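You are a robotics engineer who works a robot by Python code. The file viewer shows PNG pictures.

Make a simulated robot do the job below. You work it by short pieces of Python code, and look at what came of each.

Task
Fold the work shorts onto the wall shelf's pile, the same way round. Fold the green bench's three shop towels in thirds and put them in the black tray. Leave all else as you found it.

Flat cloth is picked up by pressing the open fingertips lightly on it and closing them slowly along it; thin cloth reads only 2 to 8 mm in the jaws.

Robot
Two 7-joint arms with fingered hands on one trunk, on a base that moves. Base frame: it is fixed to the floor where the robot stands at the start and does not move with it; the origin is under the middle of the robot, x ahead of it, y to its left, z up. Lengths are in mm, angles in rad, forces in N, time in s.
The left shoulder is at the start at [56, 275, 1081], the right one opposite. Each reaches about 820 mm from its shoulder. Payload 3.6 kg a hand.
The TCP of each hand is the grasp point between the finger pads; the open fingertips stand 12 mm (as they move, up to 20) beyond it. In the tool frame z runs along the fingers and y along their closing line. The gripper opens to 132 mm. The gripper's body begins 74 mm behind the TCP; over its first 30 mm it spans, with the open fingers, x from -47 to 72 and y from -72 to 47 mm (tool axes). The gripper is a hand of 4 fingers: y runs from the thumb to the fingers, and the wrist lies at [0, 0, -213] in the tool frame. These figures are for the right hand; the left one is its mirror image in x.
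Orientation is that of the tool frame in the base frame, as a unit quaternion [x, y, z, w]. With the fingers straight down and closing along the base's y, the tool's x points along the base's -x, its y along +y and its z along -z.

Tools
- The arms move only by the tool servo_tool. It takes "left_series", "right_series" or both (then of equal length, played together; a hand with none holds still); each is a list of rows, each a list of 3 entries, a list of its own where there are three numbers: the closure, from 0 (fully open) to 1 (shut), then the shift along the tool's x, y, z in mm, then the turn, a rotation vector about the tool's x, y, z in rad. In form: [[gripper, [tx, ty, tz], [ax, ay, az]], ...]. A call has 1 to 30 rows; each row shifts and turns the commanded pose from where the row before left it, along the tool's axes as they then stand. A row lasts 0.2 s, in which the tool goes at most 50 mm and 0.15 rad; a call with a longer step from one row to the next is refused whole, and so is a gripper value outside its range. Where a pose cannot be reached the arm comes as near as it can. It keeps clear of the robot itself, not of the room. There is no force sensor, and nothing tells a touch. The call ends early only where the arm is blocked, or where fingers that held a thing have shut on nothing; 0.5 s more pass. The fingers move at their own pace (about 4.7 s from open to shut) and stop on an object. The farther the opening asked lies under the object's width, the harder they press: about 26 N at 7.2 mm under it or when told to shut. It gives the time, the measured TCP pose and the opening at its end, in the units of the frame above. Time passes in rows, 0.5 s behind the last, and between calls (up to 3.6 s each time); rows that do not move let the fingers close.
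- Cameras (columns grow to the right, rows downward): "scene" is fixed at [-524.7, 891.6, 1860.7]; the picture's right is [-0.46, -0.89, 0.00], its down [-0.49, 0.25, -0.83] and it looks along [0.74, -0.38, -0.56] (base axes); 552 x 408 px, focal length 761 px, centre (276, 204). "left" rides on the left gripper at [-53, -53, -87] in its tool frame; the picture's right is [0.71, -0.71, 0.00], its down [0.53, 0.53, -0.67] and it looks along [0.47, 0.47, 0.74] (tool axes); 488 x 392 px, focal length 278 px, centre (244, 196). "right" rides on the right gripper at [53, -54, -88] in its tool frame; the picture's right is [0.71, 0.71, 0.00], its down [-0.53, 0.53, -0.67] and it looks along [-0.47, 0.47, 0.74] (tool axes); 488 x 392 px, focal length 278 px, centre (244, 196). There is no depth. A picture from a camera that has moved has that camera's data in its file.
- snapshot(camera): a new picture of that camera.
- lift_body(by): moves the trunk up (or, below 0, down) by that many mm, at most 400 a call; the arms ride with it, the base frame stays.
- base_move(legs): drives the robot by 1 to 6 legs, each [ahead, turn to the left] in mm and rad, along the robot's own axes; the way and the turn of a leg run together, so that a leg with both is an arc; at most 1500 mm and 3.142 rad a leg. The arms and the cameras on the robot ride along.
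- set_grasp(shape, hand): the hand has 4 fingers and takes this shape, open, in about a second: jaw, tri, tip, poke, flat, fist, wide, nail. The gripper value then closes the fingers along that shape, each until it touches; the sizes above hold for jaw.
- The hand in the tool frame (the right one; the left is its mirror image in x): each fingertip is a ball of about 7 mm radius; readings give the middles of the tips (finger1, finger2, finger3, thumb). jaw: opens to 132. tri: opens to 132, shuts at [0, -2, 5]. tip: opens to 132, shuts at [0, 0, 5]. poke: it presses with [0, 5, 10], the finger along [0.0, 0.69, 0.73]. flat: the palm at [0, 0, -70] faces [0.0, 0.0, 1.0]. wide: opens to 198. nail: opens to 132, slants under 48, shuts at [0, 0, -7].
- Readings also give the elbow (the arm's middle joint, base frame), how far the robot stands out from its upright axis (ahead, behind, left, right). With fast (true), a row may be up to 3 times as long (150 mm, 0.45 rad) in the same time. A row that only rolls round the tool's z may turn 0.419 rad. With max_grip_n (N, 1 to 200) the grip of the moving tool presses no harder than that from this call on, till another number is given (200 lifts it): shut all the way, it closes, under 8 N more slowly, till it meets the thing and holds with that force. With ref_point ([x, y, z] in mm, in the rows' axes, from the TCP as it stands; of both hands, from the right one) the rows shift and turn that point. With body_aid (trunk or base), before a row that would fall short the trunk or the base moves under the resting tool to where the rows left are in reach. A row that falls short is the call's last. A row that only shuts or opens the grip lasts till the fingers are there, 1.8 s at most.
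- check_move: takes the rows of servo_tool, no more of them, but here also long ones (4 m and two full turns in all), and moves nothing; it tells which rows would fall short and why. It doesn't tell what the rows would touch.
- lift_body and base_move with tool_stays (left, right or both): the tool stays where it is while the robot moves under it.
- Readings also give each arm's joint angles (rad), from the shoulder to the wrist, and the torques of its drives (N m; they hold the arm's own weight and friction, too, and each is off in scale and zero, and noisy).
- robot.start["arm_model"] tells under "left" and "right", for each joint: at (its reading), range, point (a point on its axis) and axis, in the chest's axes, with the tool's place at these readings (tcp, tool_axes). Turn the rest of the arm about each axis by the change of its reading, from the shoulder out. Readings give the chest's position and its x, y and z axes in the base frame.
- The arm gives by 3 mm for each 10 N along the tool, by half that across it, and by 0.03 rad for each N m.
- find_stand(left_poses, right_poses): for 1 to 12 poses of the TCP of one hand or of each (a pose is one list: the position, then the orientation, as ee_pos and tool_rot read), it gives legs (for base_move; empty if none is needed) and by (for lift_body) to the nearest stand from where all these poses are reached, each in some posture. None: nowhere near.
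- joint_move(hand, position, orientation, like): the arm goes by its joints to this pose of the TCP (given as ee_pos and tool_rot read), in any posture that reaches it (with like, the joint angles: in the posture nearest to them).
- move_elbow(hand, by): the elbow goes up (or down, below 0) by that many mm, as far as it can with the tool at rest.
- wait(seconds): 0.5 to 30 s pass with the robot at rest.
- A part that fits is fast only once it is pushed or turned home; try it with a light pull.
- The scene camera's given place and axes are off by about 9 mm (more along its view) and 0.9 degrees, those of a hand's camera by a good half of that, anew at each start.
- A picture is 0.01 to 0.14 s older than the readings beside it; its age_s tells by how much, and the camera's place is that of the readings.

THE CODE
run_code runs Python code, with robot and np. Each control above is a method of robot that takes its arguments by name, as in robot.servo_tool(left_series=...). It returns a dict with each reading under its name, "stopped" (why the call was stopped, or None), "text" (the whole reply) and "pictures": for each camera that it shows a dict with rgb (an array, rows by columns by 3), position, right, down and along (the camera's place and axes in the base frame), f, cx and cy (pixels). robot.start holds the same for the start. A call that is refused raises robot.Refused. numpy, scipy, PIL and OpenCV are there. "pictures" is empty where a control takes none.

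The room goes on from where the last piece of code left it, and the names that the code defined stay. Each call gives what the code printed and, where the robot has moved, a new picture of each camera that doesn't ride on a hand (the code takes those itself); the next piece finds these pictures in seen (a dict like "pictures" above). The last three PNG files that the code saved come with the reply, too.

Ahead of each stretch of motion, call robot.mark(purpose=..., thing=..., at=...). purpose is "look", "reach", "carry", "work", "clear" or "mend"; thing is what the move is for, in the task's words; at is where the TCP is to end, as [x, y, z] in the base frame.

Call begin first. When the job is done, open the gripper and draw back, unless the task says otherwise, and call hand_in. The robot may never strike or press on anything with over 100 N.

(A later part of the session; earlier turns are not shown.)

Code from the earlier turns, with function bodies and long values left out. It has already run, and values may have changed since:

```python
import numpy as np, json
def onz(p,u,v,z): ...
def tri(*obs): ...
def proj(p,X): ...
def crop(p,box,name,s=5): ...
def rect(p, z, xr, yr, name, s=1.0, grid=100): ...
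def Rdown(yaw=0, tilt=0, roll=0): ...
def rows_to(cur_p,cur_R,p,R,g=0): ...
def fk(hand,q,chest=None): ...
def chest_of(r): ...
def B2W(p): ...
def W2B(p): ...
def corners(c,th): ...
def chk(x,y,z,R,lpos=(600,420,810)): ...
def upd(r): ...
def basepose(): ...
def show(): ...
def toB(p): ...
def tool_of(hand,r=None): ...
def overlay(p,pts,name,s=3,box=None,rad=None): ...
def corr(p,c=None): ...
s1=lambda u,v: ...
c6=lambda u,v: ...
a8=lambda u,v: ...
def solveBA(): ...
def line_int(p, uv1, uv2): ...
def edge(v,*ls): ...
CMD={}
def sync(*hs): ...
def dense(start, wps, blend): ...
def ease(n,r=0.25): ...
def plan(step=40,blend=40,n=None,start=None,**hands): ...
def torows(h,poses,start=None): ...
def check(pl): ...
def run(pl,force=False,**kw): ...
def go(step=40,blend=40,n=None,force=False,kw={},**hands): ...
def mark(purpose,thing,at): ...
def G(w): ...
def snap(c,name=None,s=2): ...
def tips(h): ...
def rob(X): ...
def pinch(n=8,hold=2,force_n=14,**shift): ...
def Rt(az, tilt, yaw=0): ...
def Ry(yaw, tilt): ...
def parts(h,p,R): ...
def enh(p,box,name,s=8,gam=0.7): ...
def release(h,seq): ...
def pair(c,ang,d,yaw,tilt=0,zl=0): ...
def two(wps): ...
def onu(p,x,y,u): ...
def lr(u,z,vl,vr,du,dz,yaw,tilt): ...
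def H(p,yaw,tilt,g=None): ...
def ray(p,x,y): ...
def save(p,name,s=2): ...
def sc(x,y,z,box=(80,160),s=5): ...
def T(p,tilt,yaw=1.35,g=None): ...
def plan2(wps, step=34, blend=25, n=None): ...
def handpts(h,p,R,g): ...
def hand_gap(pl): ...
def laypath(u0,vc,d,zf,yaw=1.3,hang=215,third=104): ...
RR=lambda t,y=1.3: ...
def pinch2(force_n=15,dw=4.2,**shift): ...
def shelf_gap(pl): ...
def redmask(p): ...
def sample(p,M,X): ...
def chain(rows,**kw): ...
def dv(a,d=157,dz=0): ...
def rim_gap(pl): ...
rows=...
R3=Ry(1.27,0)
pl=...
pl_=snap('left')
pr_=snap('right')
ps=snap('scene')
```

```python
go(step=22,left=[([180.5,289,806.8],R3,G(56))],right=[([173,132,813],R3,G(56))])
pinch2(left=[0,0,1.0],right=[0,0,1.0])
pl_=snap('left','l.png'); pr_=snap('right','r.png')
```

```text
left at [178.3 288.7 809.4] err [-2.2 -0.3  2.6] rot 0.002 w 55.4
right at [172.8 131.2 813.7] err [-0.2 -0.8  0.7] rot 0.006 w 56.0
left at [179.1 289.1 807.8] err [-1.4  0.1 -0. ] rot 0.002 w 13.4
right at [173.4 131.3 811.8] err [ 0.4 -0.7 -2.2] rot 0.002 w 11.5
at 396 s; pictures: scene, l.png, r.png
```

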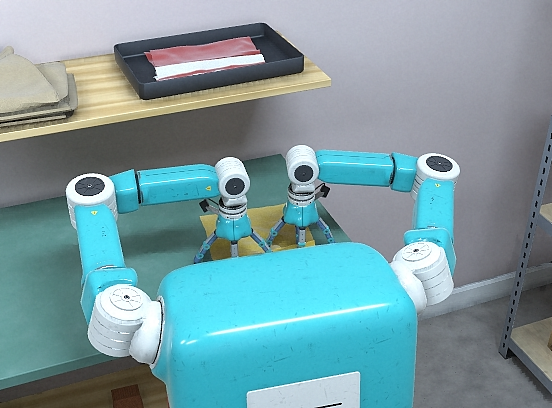

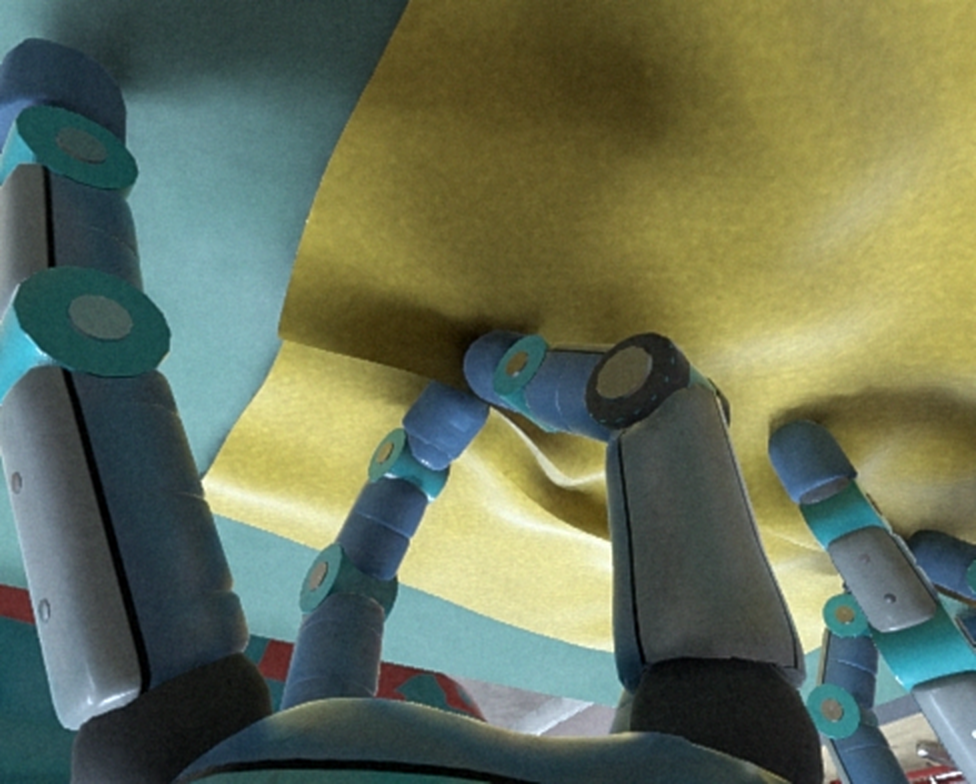

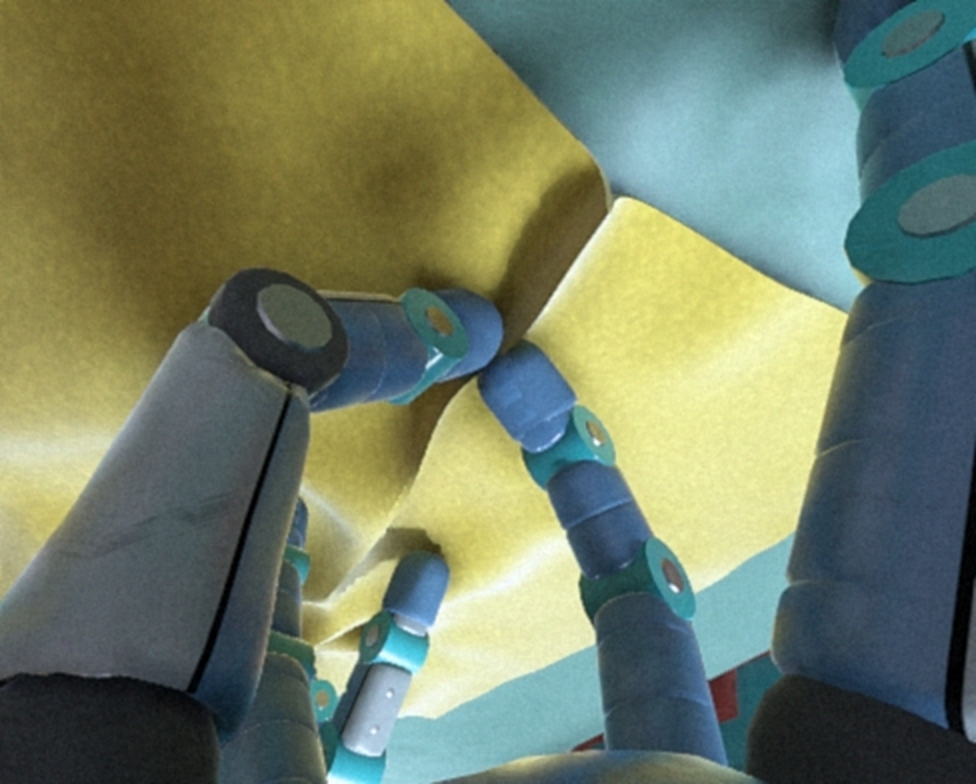

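```python
D5=(0,158,-3)
W=[((175,215,880),(4,158,-4),Rt(0,0.12,1.28),None,None),((165,250,1058),D5,RR(0.35),None,None)]
pl=plan2(W,step=38); print(len(pl['left']),shelf_gap(pl),min(hand_gap(pl)))
mark('carry','yellow shop towel',[165,250,1058])
run(pl)
pl_=snap('left','l.png'); pr_=snap('right','r.png'); ps=snap('scene'); crop(ps,(140,90,340,270),'c2.png',5)
```

```text
9 56 21
left at [ 163.7  328.4 1057. ] err [-1.3 -0.6  0.5] rot 0.003 w 13.2
right at [ 164.7  170.2 1056.2] err [-0.3 -0.8 -3.3] rot 0.005 w 11.2
at 400 s; pictures: scene, l.png, r.png, c2.png
```

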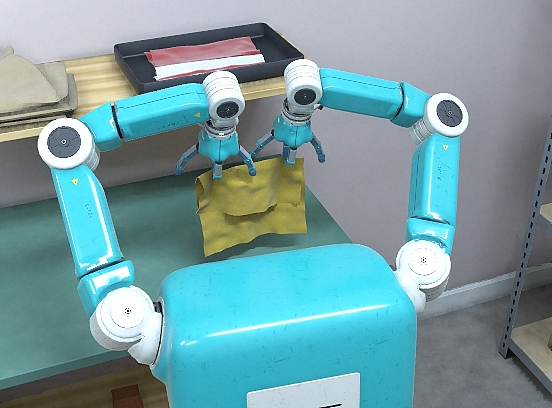

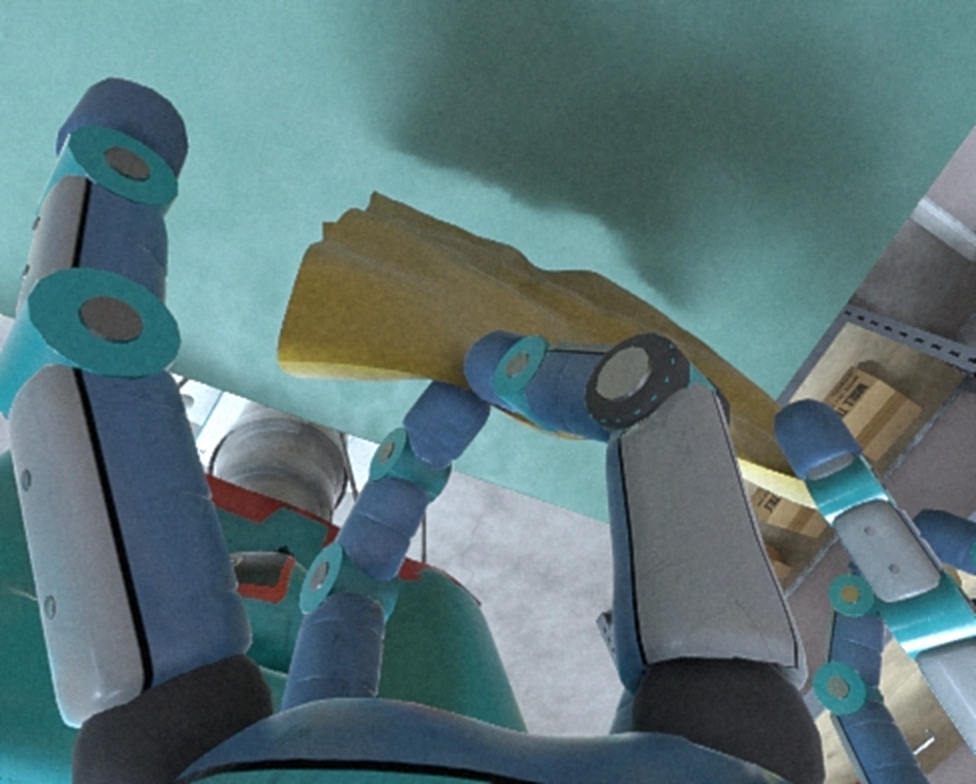

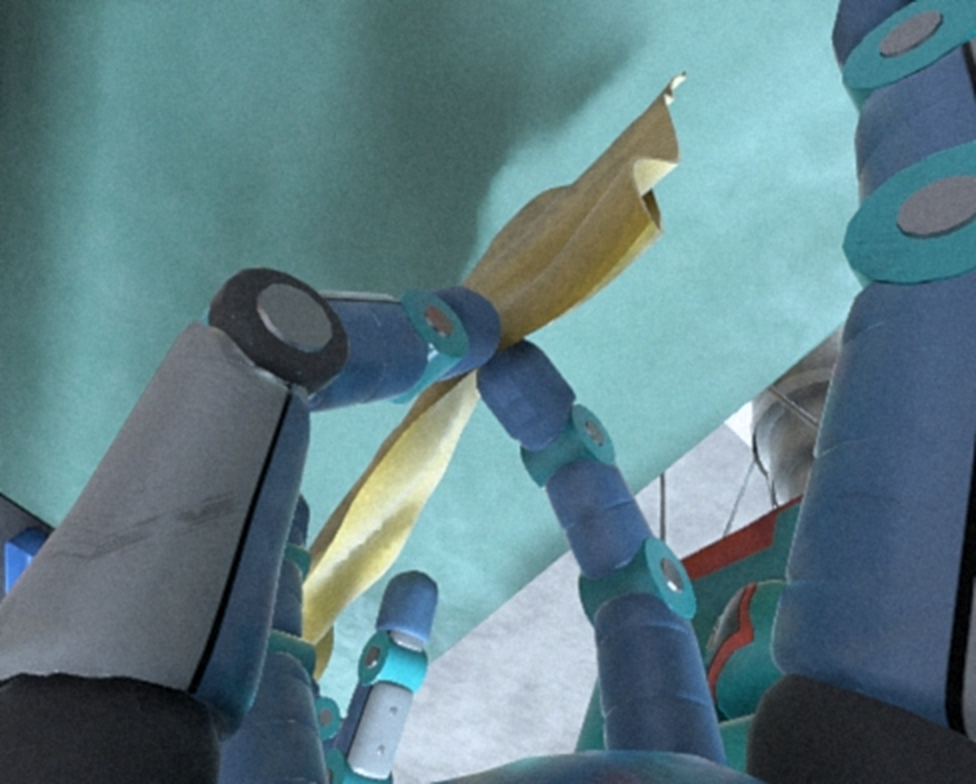

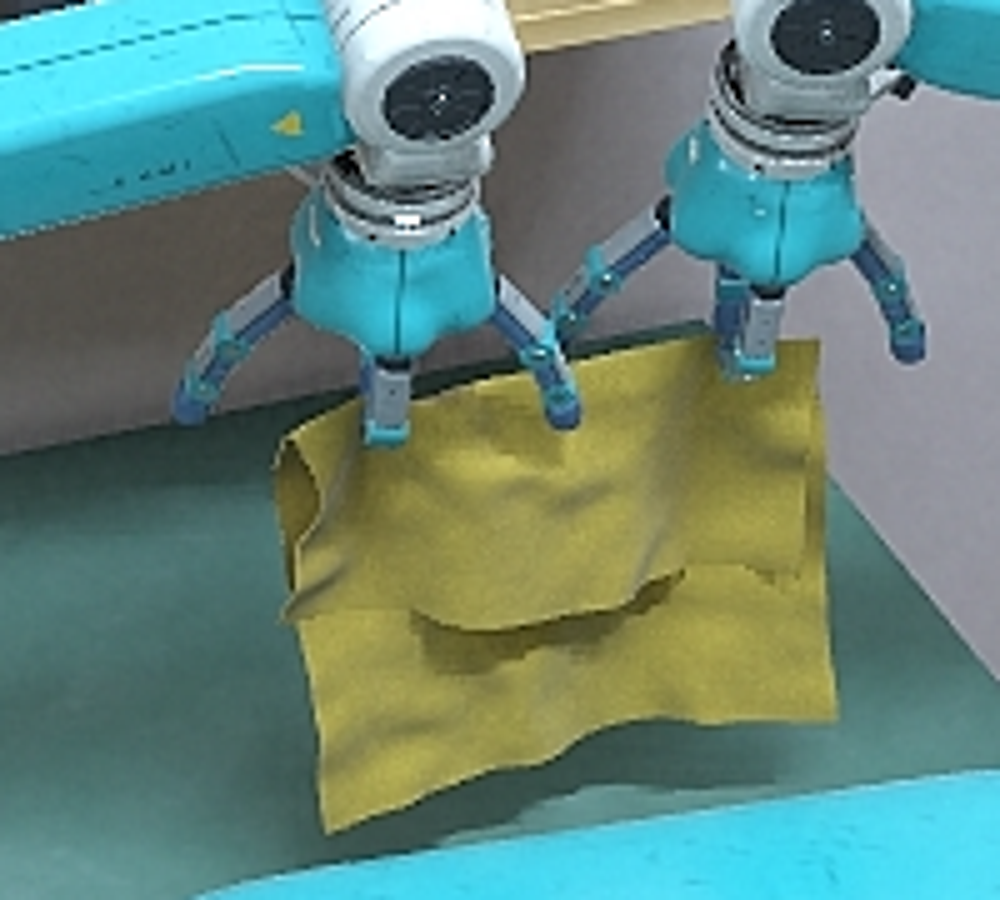

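```python
S=lambda x,y:(ps,140+x/5,90+y/5)
print('BL',tri(S(327,833),(pl_,373/2,191/2)),'BR',tri(S(838,721),(pr_,686/2,73/2)))
print('flapL',tri(S(279,623),(pl_,323/2,223/2)))
for n_,x,y,u in [('flap l',279,623,165),('flap l2',380,610,168),('flap mid',500,632,145),('flap r',720,565,168),('flap r2',795,578,165),('bot mid',560,757,180),('top l',283,440,160),('top r',820,340,165),('top m',600,357,165)]: print(n_,onu(*S(x,y),u).round())
```

```text
BL (array([174. , 360.2, 835.7]), [1.4, 1.4]) BR (array([162.3, 119.9, 841. ]), [1.5, 1.5])
flapL (array([166.5, 374.8, 957. ]), [0.9, 0.9])
flap l [165. 376. 958.]
flap l2 [168. 331. 952.]
flap mid [145. 285. 944.]
flap r [168. 175. 937.]
flap r2 [165. 140. 923.]
bot mid [180. 247. 843.]
top l [ 160.  370. 1050.]
top r [ 165.  131. 1043.]
top m [ 165.  231. 1057.]
at 400 s; pictures: none, as the robot has not moved
```

```python
mark('carry','yellow shop towel',[430,253,1412])
r=upd(robot.lift_body(by=385)); print(r['stopped']); sync()
D6=(0,158,0)
pl=plan2([((350,253,1446),D6,RR(0.65),None,None),((430,253,1414),D6,RR(0.85),None,None)],step=36,blend=20); print(len(pl['left']),min(hand_gap(pl)))
run(pl)
pl_=snap('left','l.png'); pr_=snap('right'); ps=snap('scene')
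rect(pl_,1190,(300,600),(40,460),'a.png',2.2,20)
rect(pr_,1190,(300,600),(40,460),'b.png',2.2,20)
print(pl_['position'].round(),pr_['position'].round())
```

```text
None
10 23
left at [ 429.8  333.1 1414.8] err [-0.2  1.1  0.8] rot 0.004 w 9.8
right at [ 430.4  174.2 1416.2] err [0.4 0.2 2.2] rot 0.009 w 10.9
[ 409.  370. 1528.] [ 390.  118. 1494.]
at 409 s; pictures: scene, l.png, a.png, b.png
```

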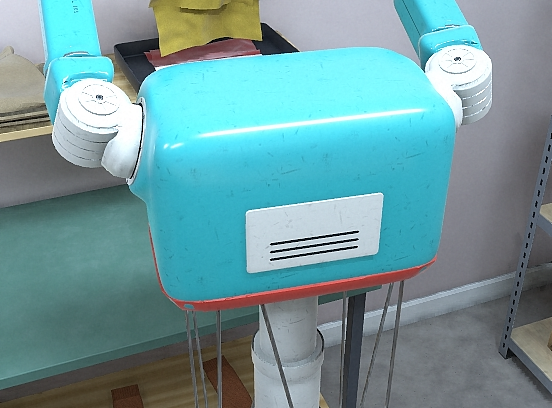

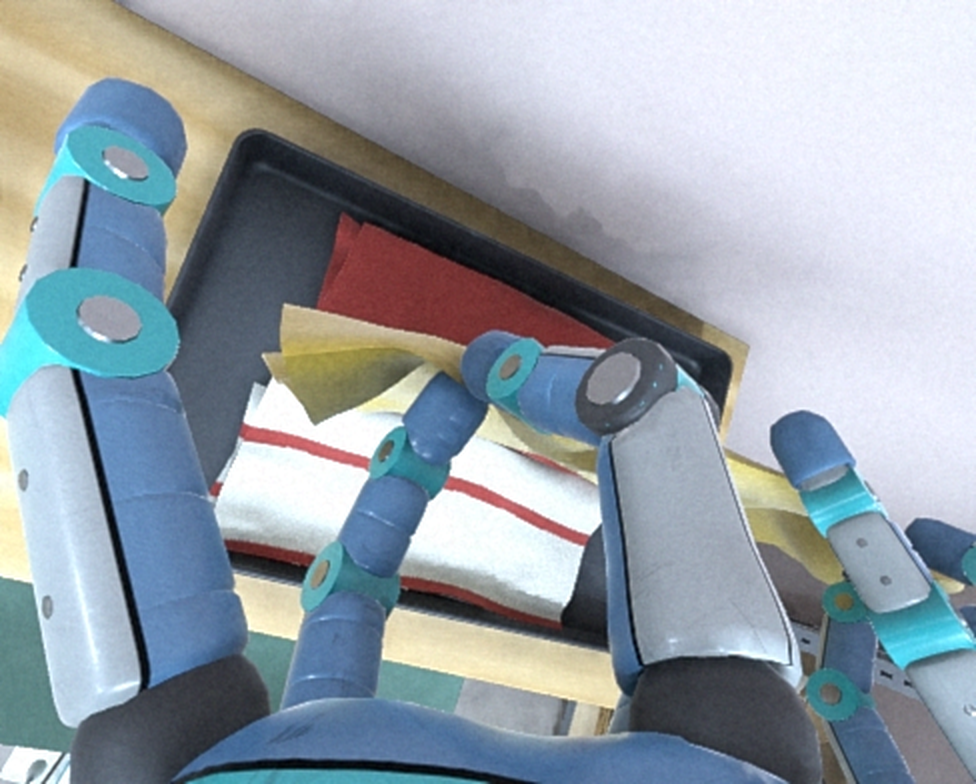

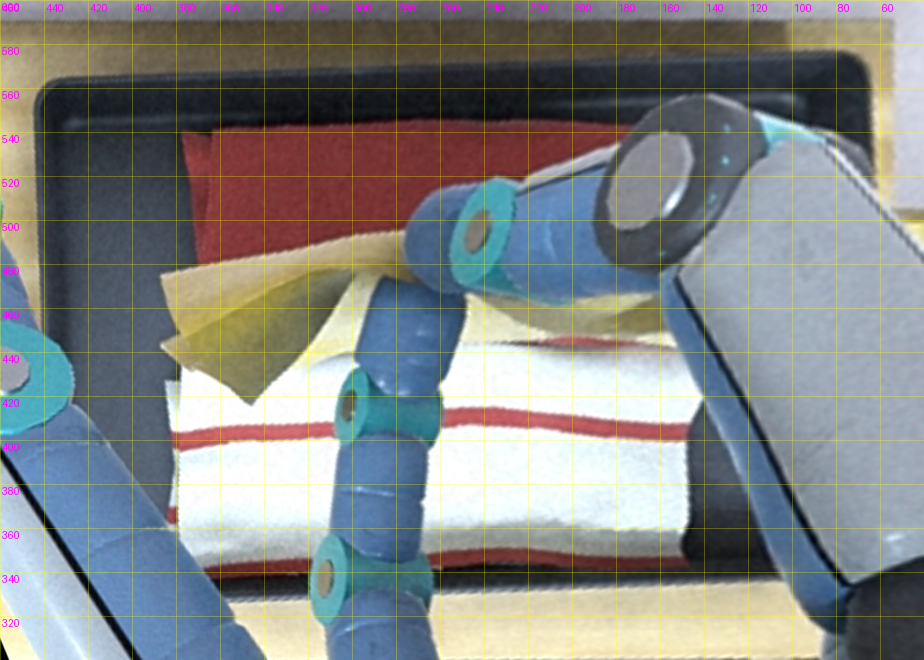

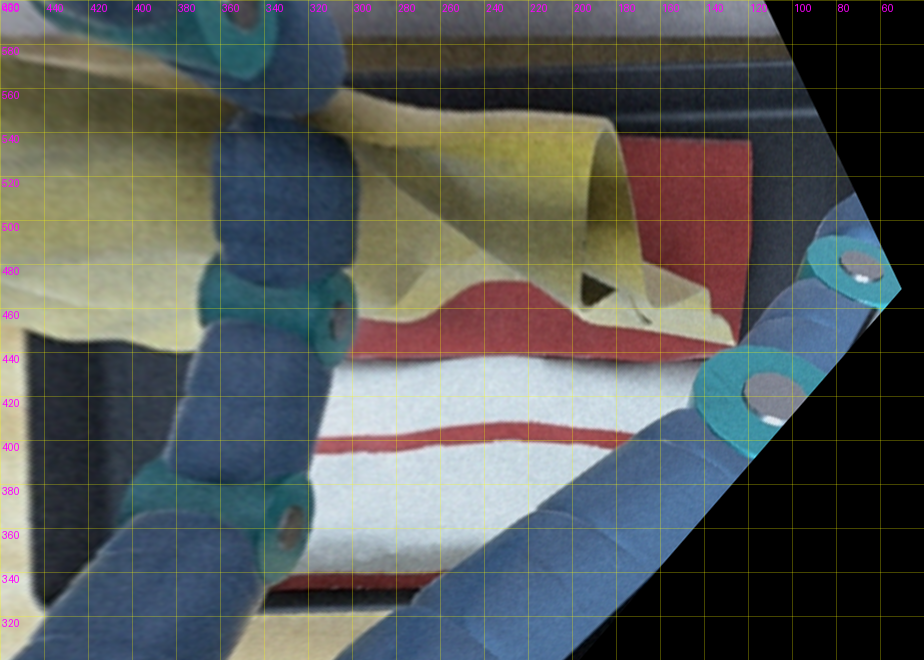

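```python
mark('work','yellow shop towel',[535,253,1281])
pl=plan2([((425,253,1401),D6,RR(0.88),None,None),((538,253,1289),D6,RR(1.2),None,None),((535,253,1281),D6,RR(1.2),None,None)],step=20,blend=8); print(len(pl['left']))
run(pl)
pl_=snap('left','l.png'); pr_=snap('right','r.png'); ps=snap('scene'); crop(ps,(100,0,310,90),'c2.png',5)
```

```text
11
left at [ 534.5  332.5 1282.1] err [-0.5  0.5  1.1] rot 0.004 w 9.5
right at [ 535.5  173.4 1284.4] err [ 0.5 -0.6  3.4] rot 0.004 w 10.9
at 413 s; pictures: scene, l.png, r.png, c2.png
```

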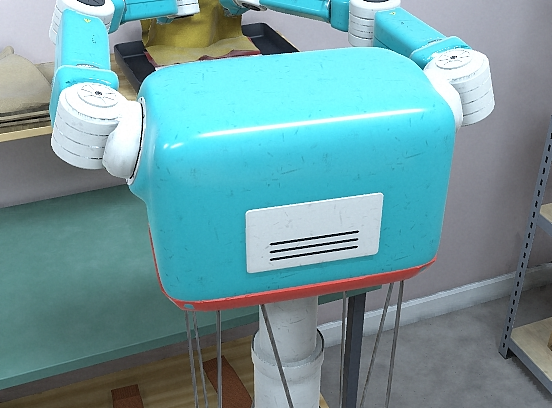

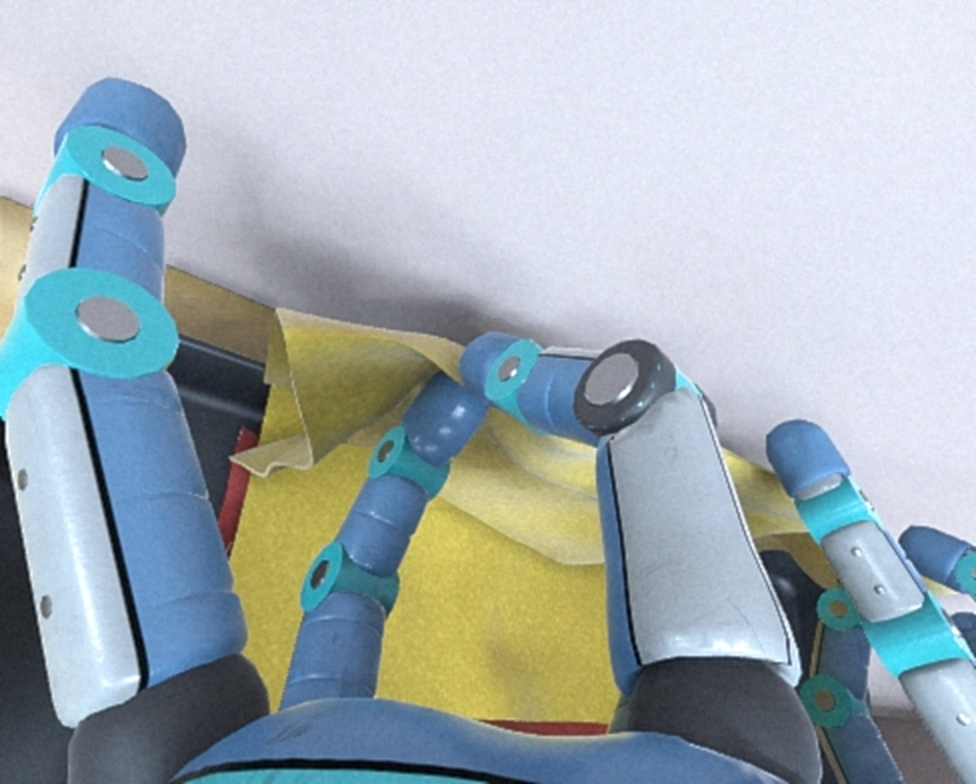

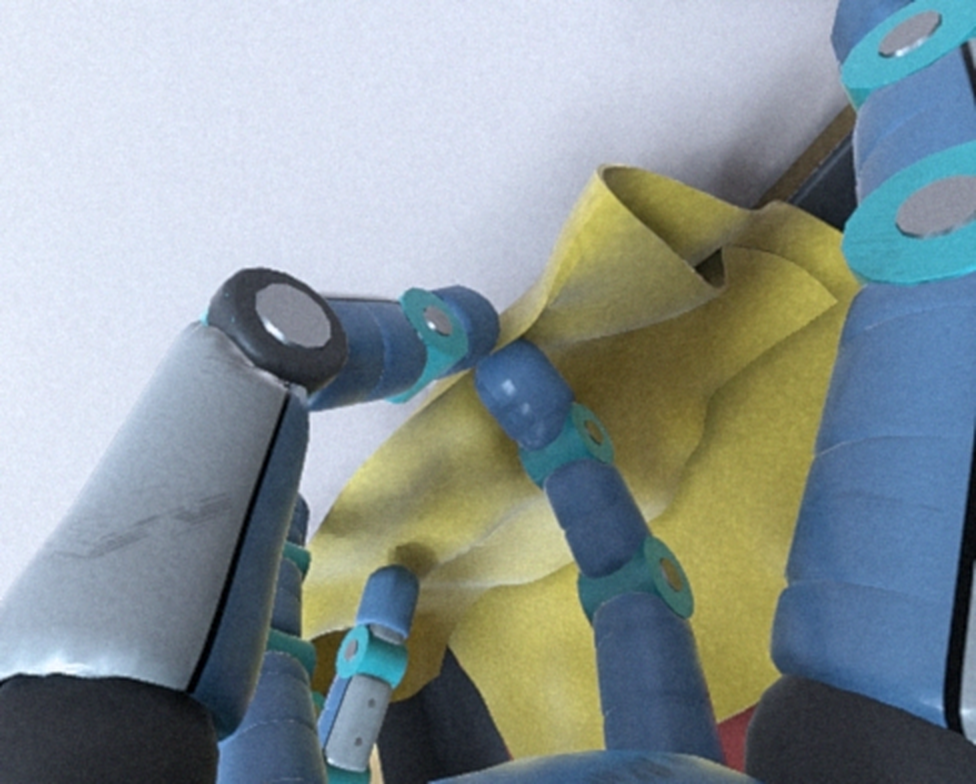

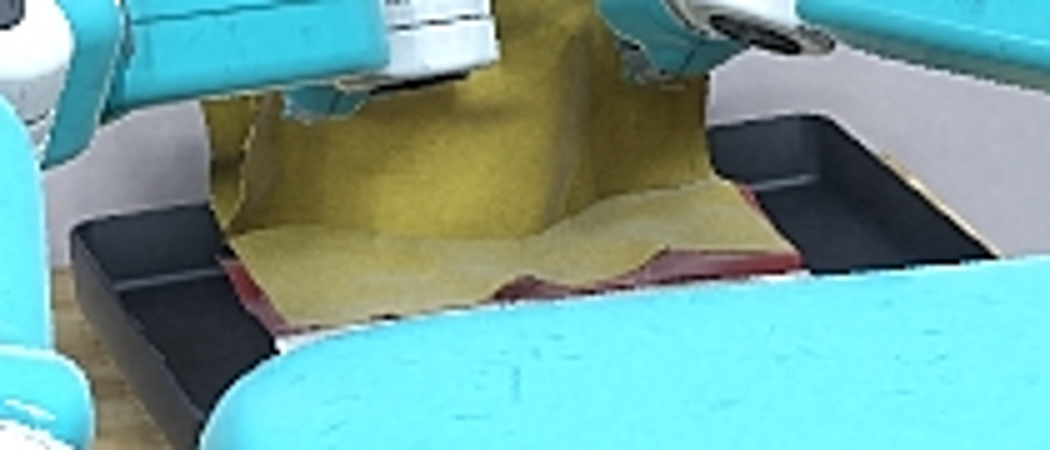

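```python
mark('work','yellow shop towel',[438,251,1205])
pl=plan2([((486,252,1250),D6,RR(0.95),None,None),((438,251,1204),D6,Ry(1.3,0.65),None,None)],step=20,blend=15); print(len(pl['left']),min(hand_gap(pl)))
run(pl)
pl_=snap('left','l.png'); pr_=snap('right','r.png'); ps=snap('scene')
rect(pl_,1188,(340,600),(60,440),'a.png',2.5,20)
```

```text
12 16
left at [ 438.3  330.9 1205.1] err [0.3 0.9 1.1] rot 0.002 w 9.2
right at [ 438.3  171.5 1206.9] err [ 0.3 -0.5  2.9] rot 0.002 w 10.9
at 415 s; pictures: scene, l.png, r.png, a.png
```

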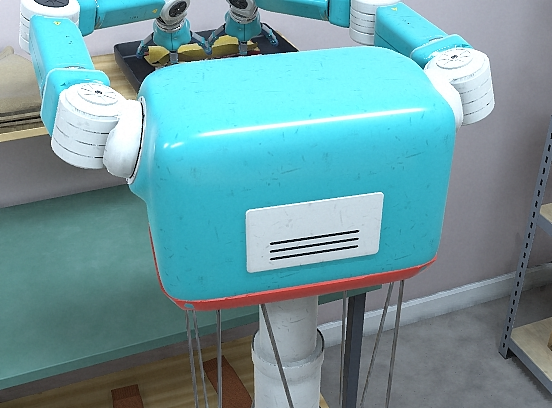

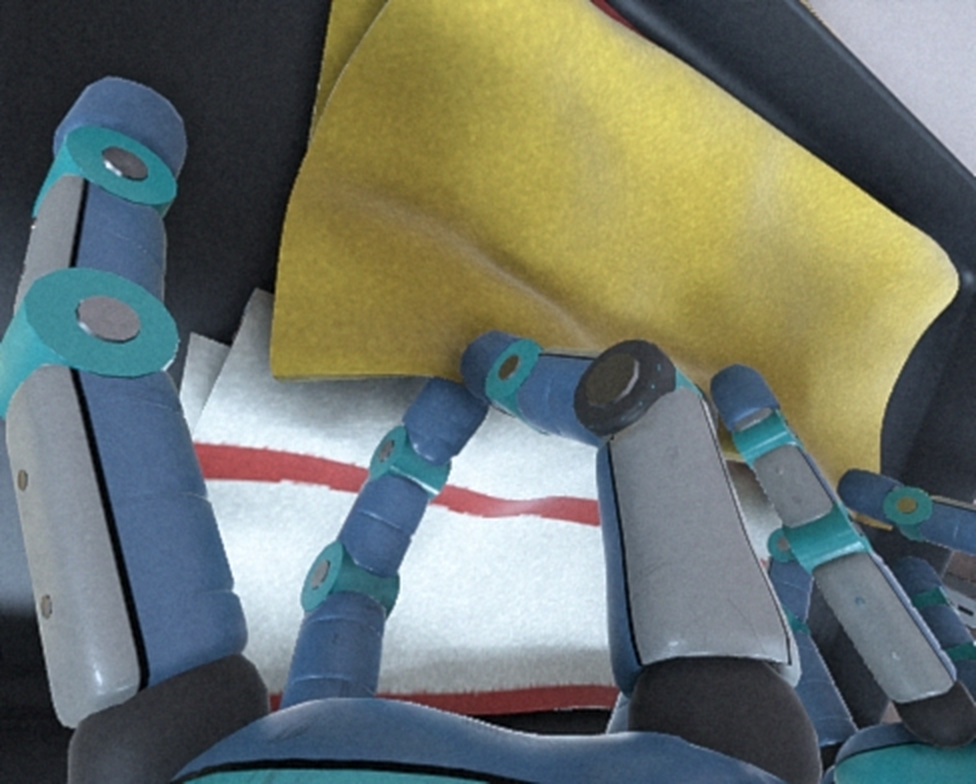

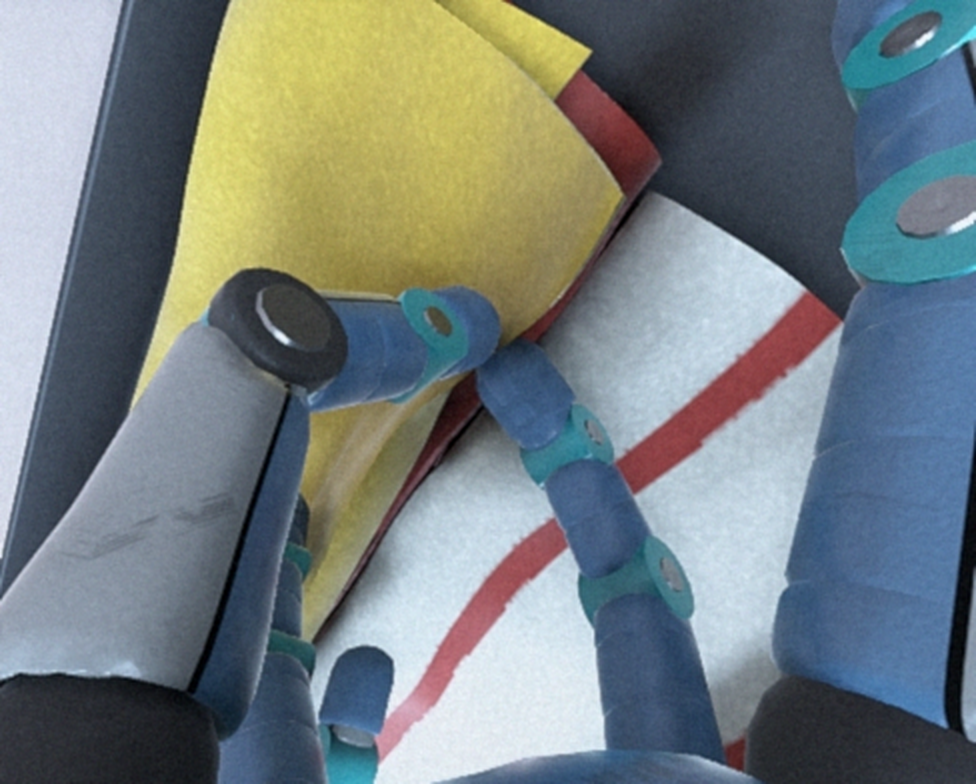

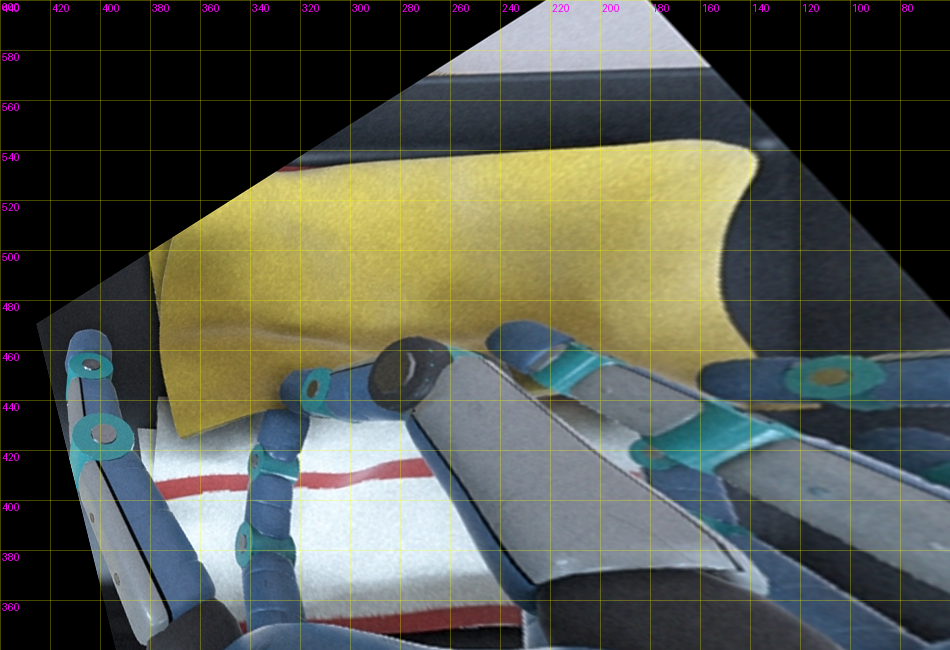

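```python
mark('clear','yellow shop towel',[400,250,1270])
rows={}
for h,s in (('left',-1),('right',0)):
    p,R=CMD[h]
    rows[h]=[(p+np.array([d[0],s*d[1],d[2]],float),R,G(w)) for d,w in [((0,0,0),12),((-2,1,1),20),((-8,3,3),27),((-17,5,6),30),((-26,6,16),34),((-32,6,38),38),((-36,6,66),42)]]
print(min(hand_gap(rows))); run(rows)
pl_=snap('left','l.png'); pr_=snap('right','r.png'); ps=snap('scene'); crop(ps,(100,0,310,90),'c2.png',5)
```

```text
15
left at [ 401.   325.4 1271. ] err [-1.   1.4  1. ] rot 0.004 w 41.2
right at [ 402.6  171.6 1273. ] err [ 0.6 -0.4  3. ] rot 0.004 w 42.3
at 417 s; pictures: scene, l.png, r.png, c2.png
```

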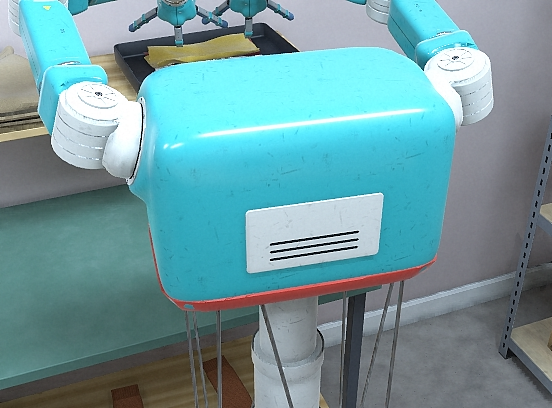

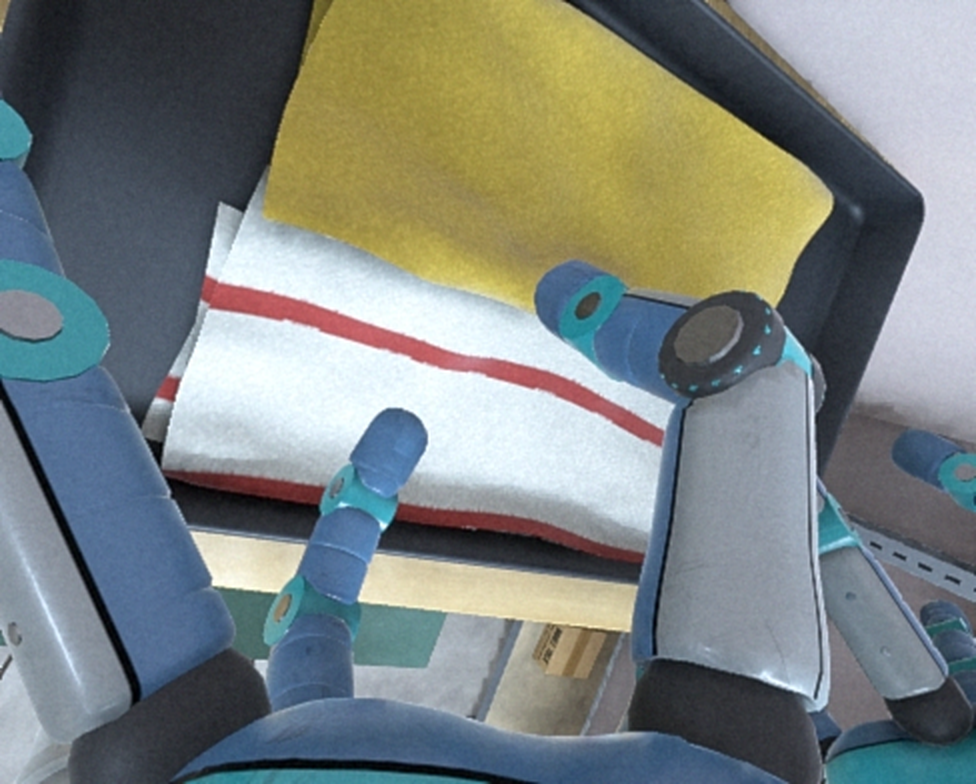

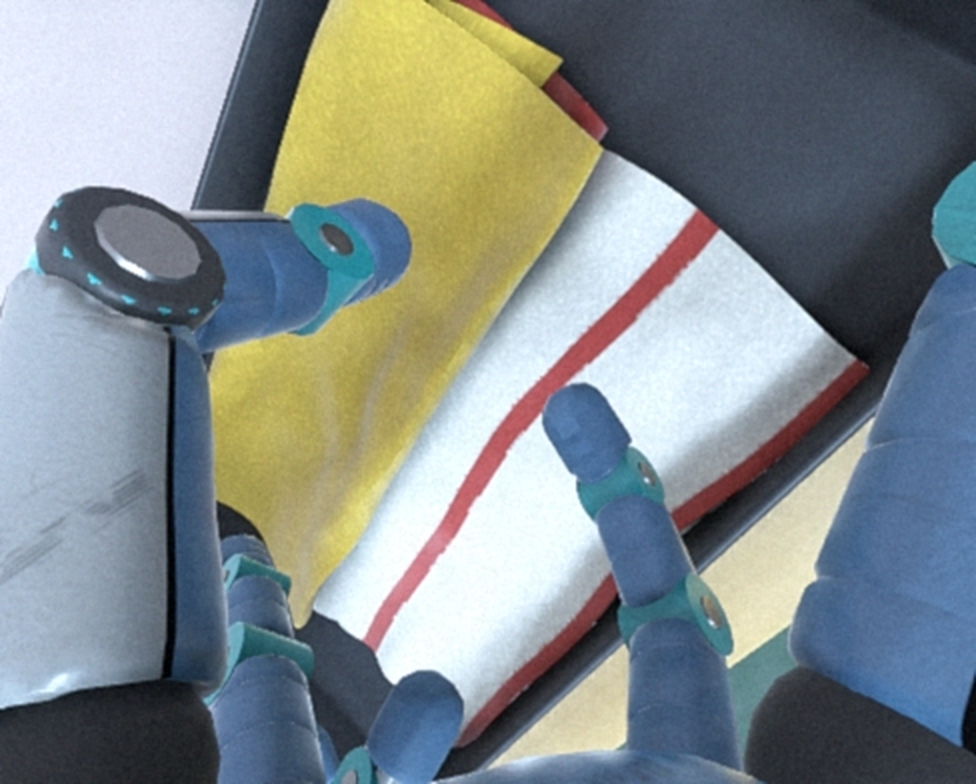

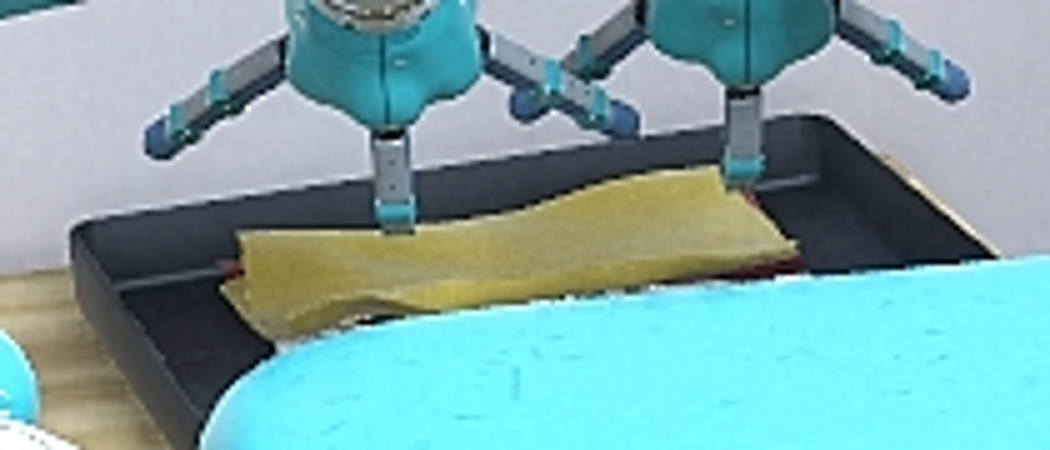

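```python
rect(pl_,1186,(300,600),(60,440),'a.png',2.5,20)
rect(pr_,1186,(300,600),(60,440),'b.png',2.5,20)
crop(ps,(0,20,130,150),'c2.png',7)
```

```text
at 417 s; pictures: a.png, b.png, c2.png
```

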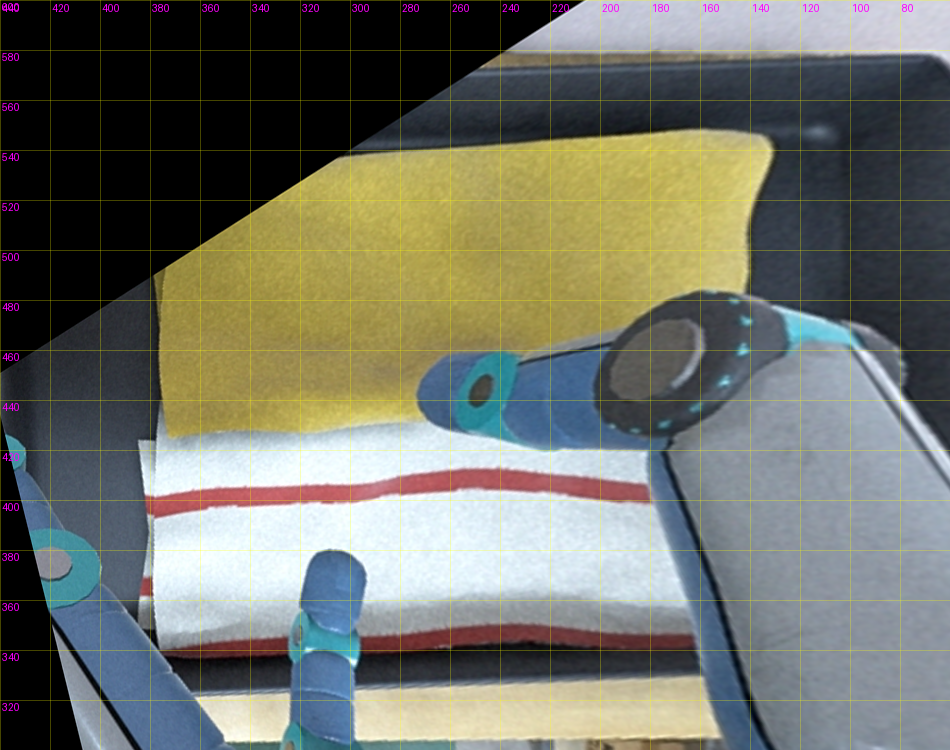

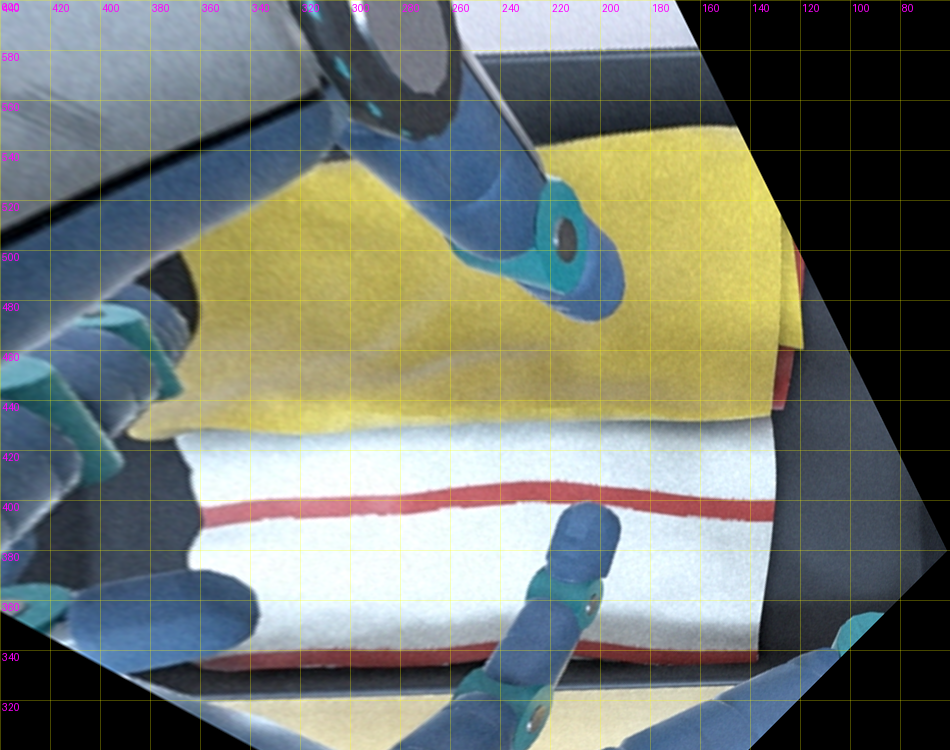

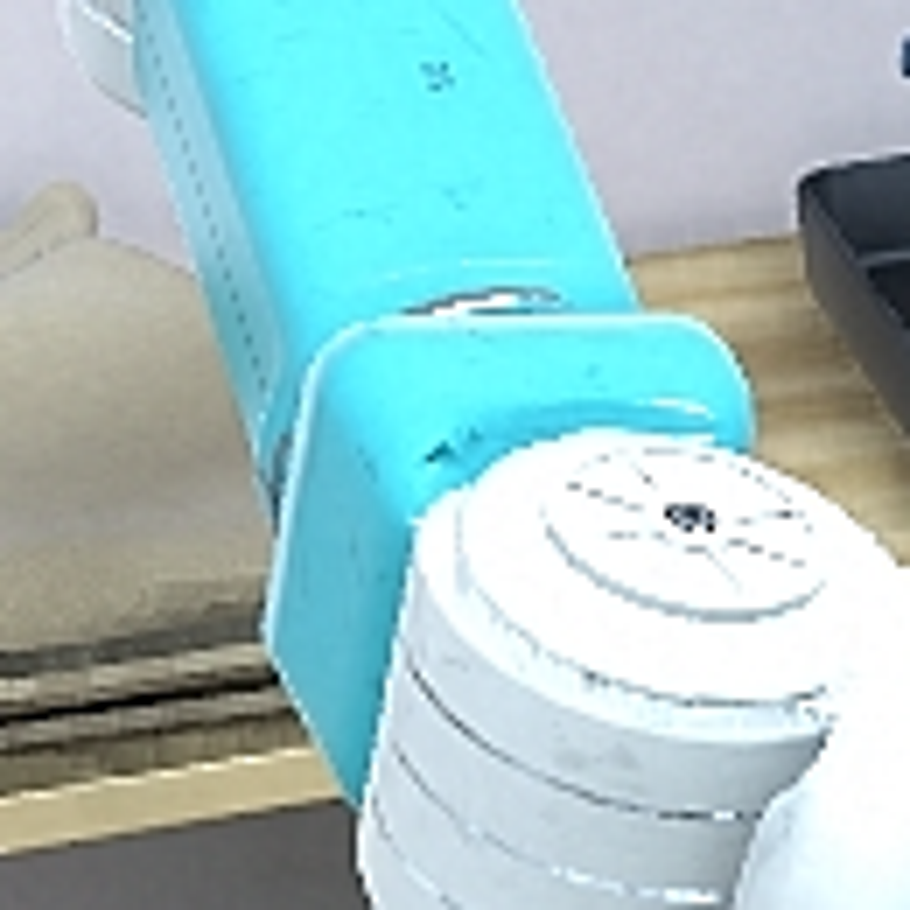

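```python
mark('clear','yellow shop towel',[220,330,1380])
pl=plan(step=44,blend=30,left=[([330,400,1350],Rt(0,0.8,0.8),G(80)),([240,540,1420],Rt(0,1.1,0),G(132))],right=[([330,140,1320],Ry(1.3,0.65),G(80)),([190,110,1340],Ry(1.3,0.65),G(132))])
print(len(pl['left']),check(pl),hand_gap(pl)); run(pl)
pl_=snap('left','l.png'); pr_=snap('right','r.png'); ps=snap('scene','s.png')
```

```text
13 every row is in reach [18, 26, 41, 63, 87, 114, 144, 162, 178, 195, 212, 224, 230]
left at [ 238.7  540.9 1420.3] err [-1.3  0.9  0.3] rot 0.009 w 131.6
right at [ 190.1  109.3 1342.1] err [ 0.1 -0.7  2.1] rot 0.009 w 131.9
at 421 s; pictures: scene, l.png, r.png, s.png
```

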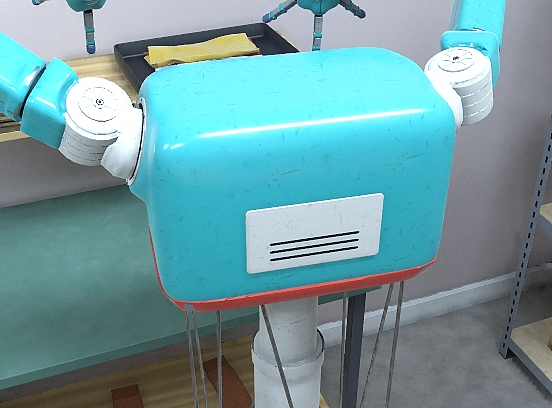

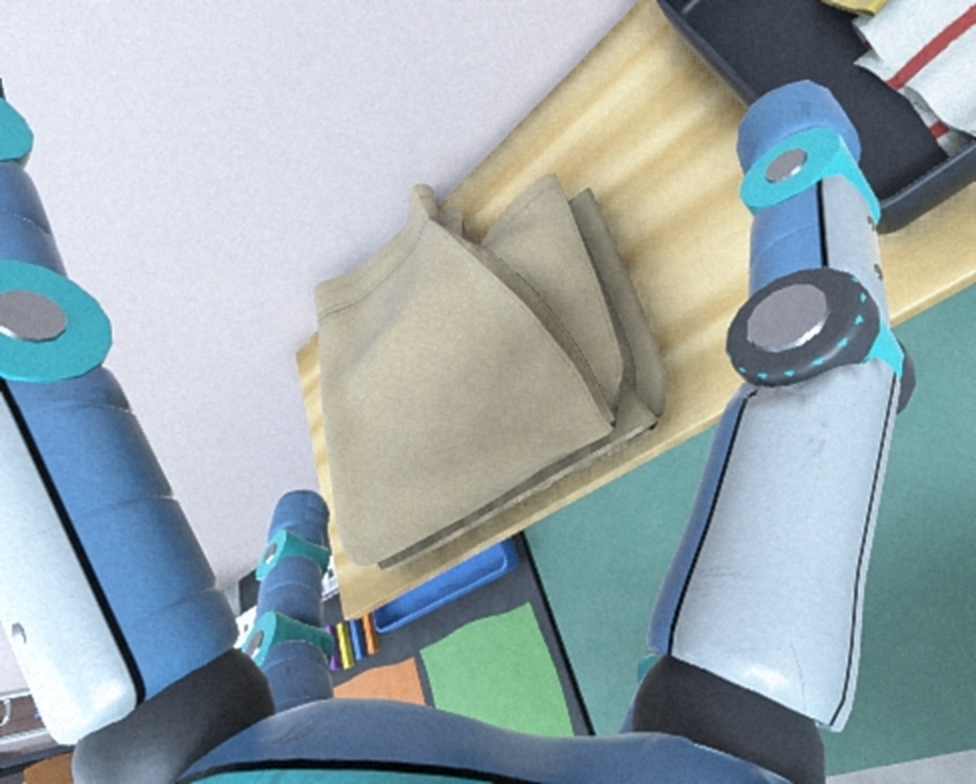

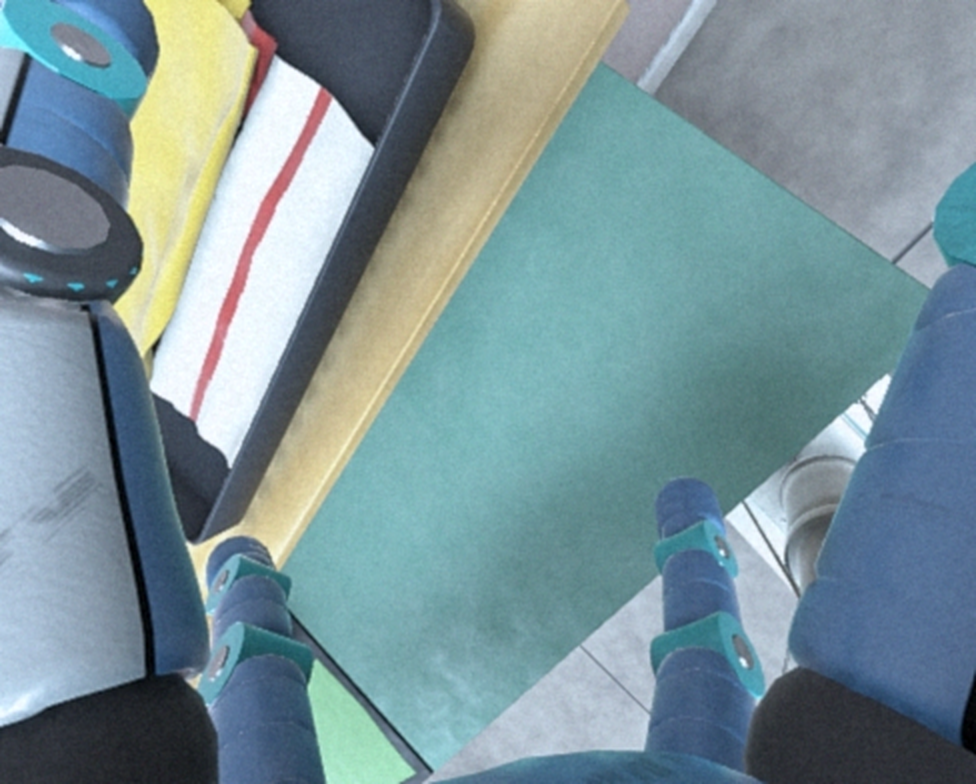

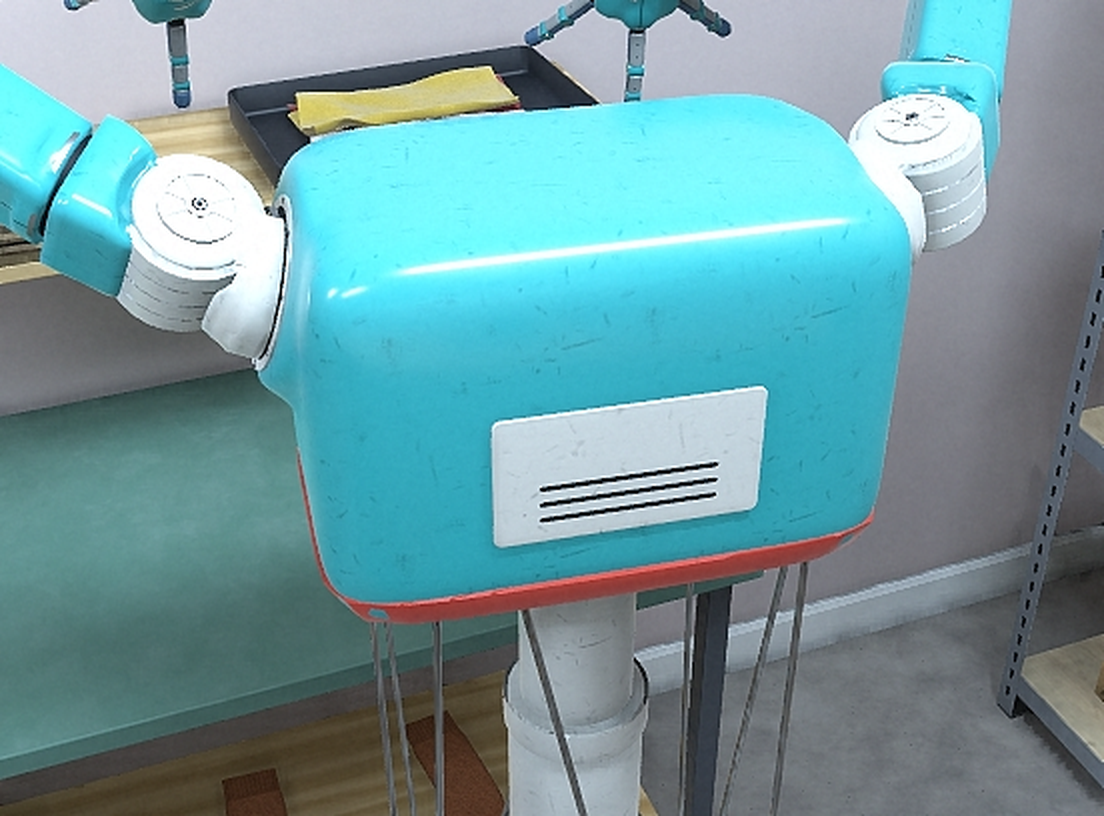

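```python
from PIL import Image
import numpy as np
for cam in ["scene","left","right"]:
    r = robot.snapshot(camera=cam)
    p = r["pictures"][cam]
    im = Image.fromarray(np.asarray(p["rgb"]).astype(np.uint8))
    im = im.resize((im.width*2, im.height*2), Image.LANCZOS)
    im.save(f"final_{cam}.png")
print(r["text"])
```

```text
taken
at 421 s; pictures: final_scene.png, final_left.png, final_right.png
```

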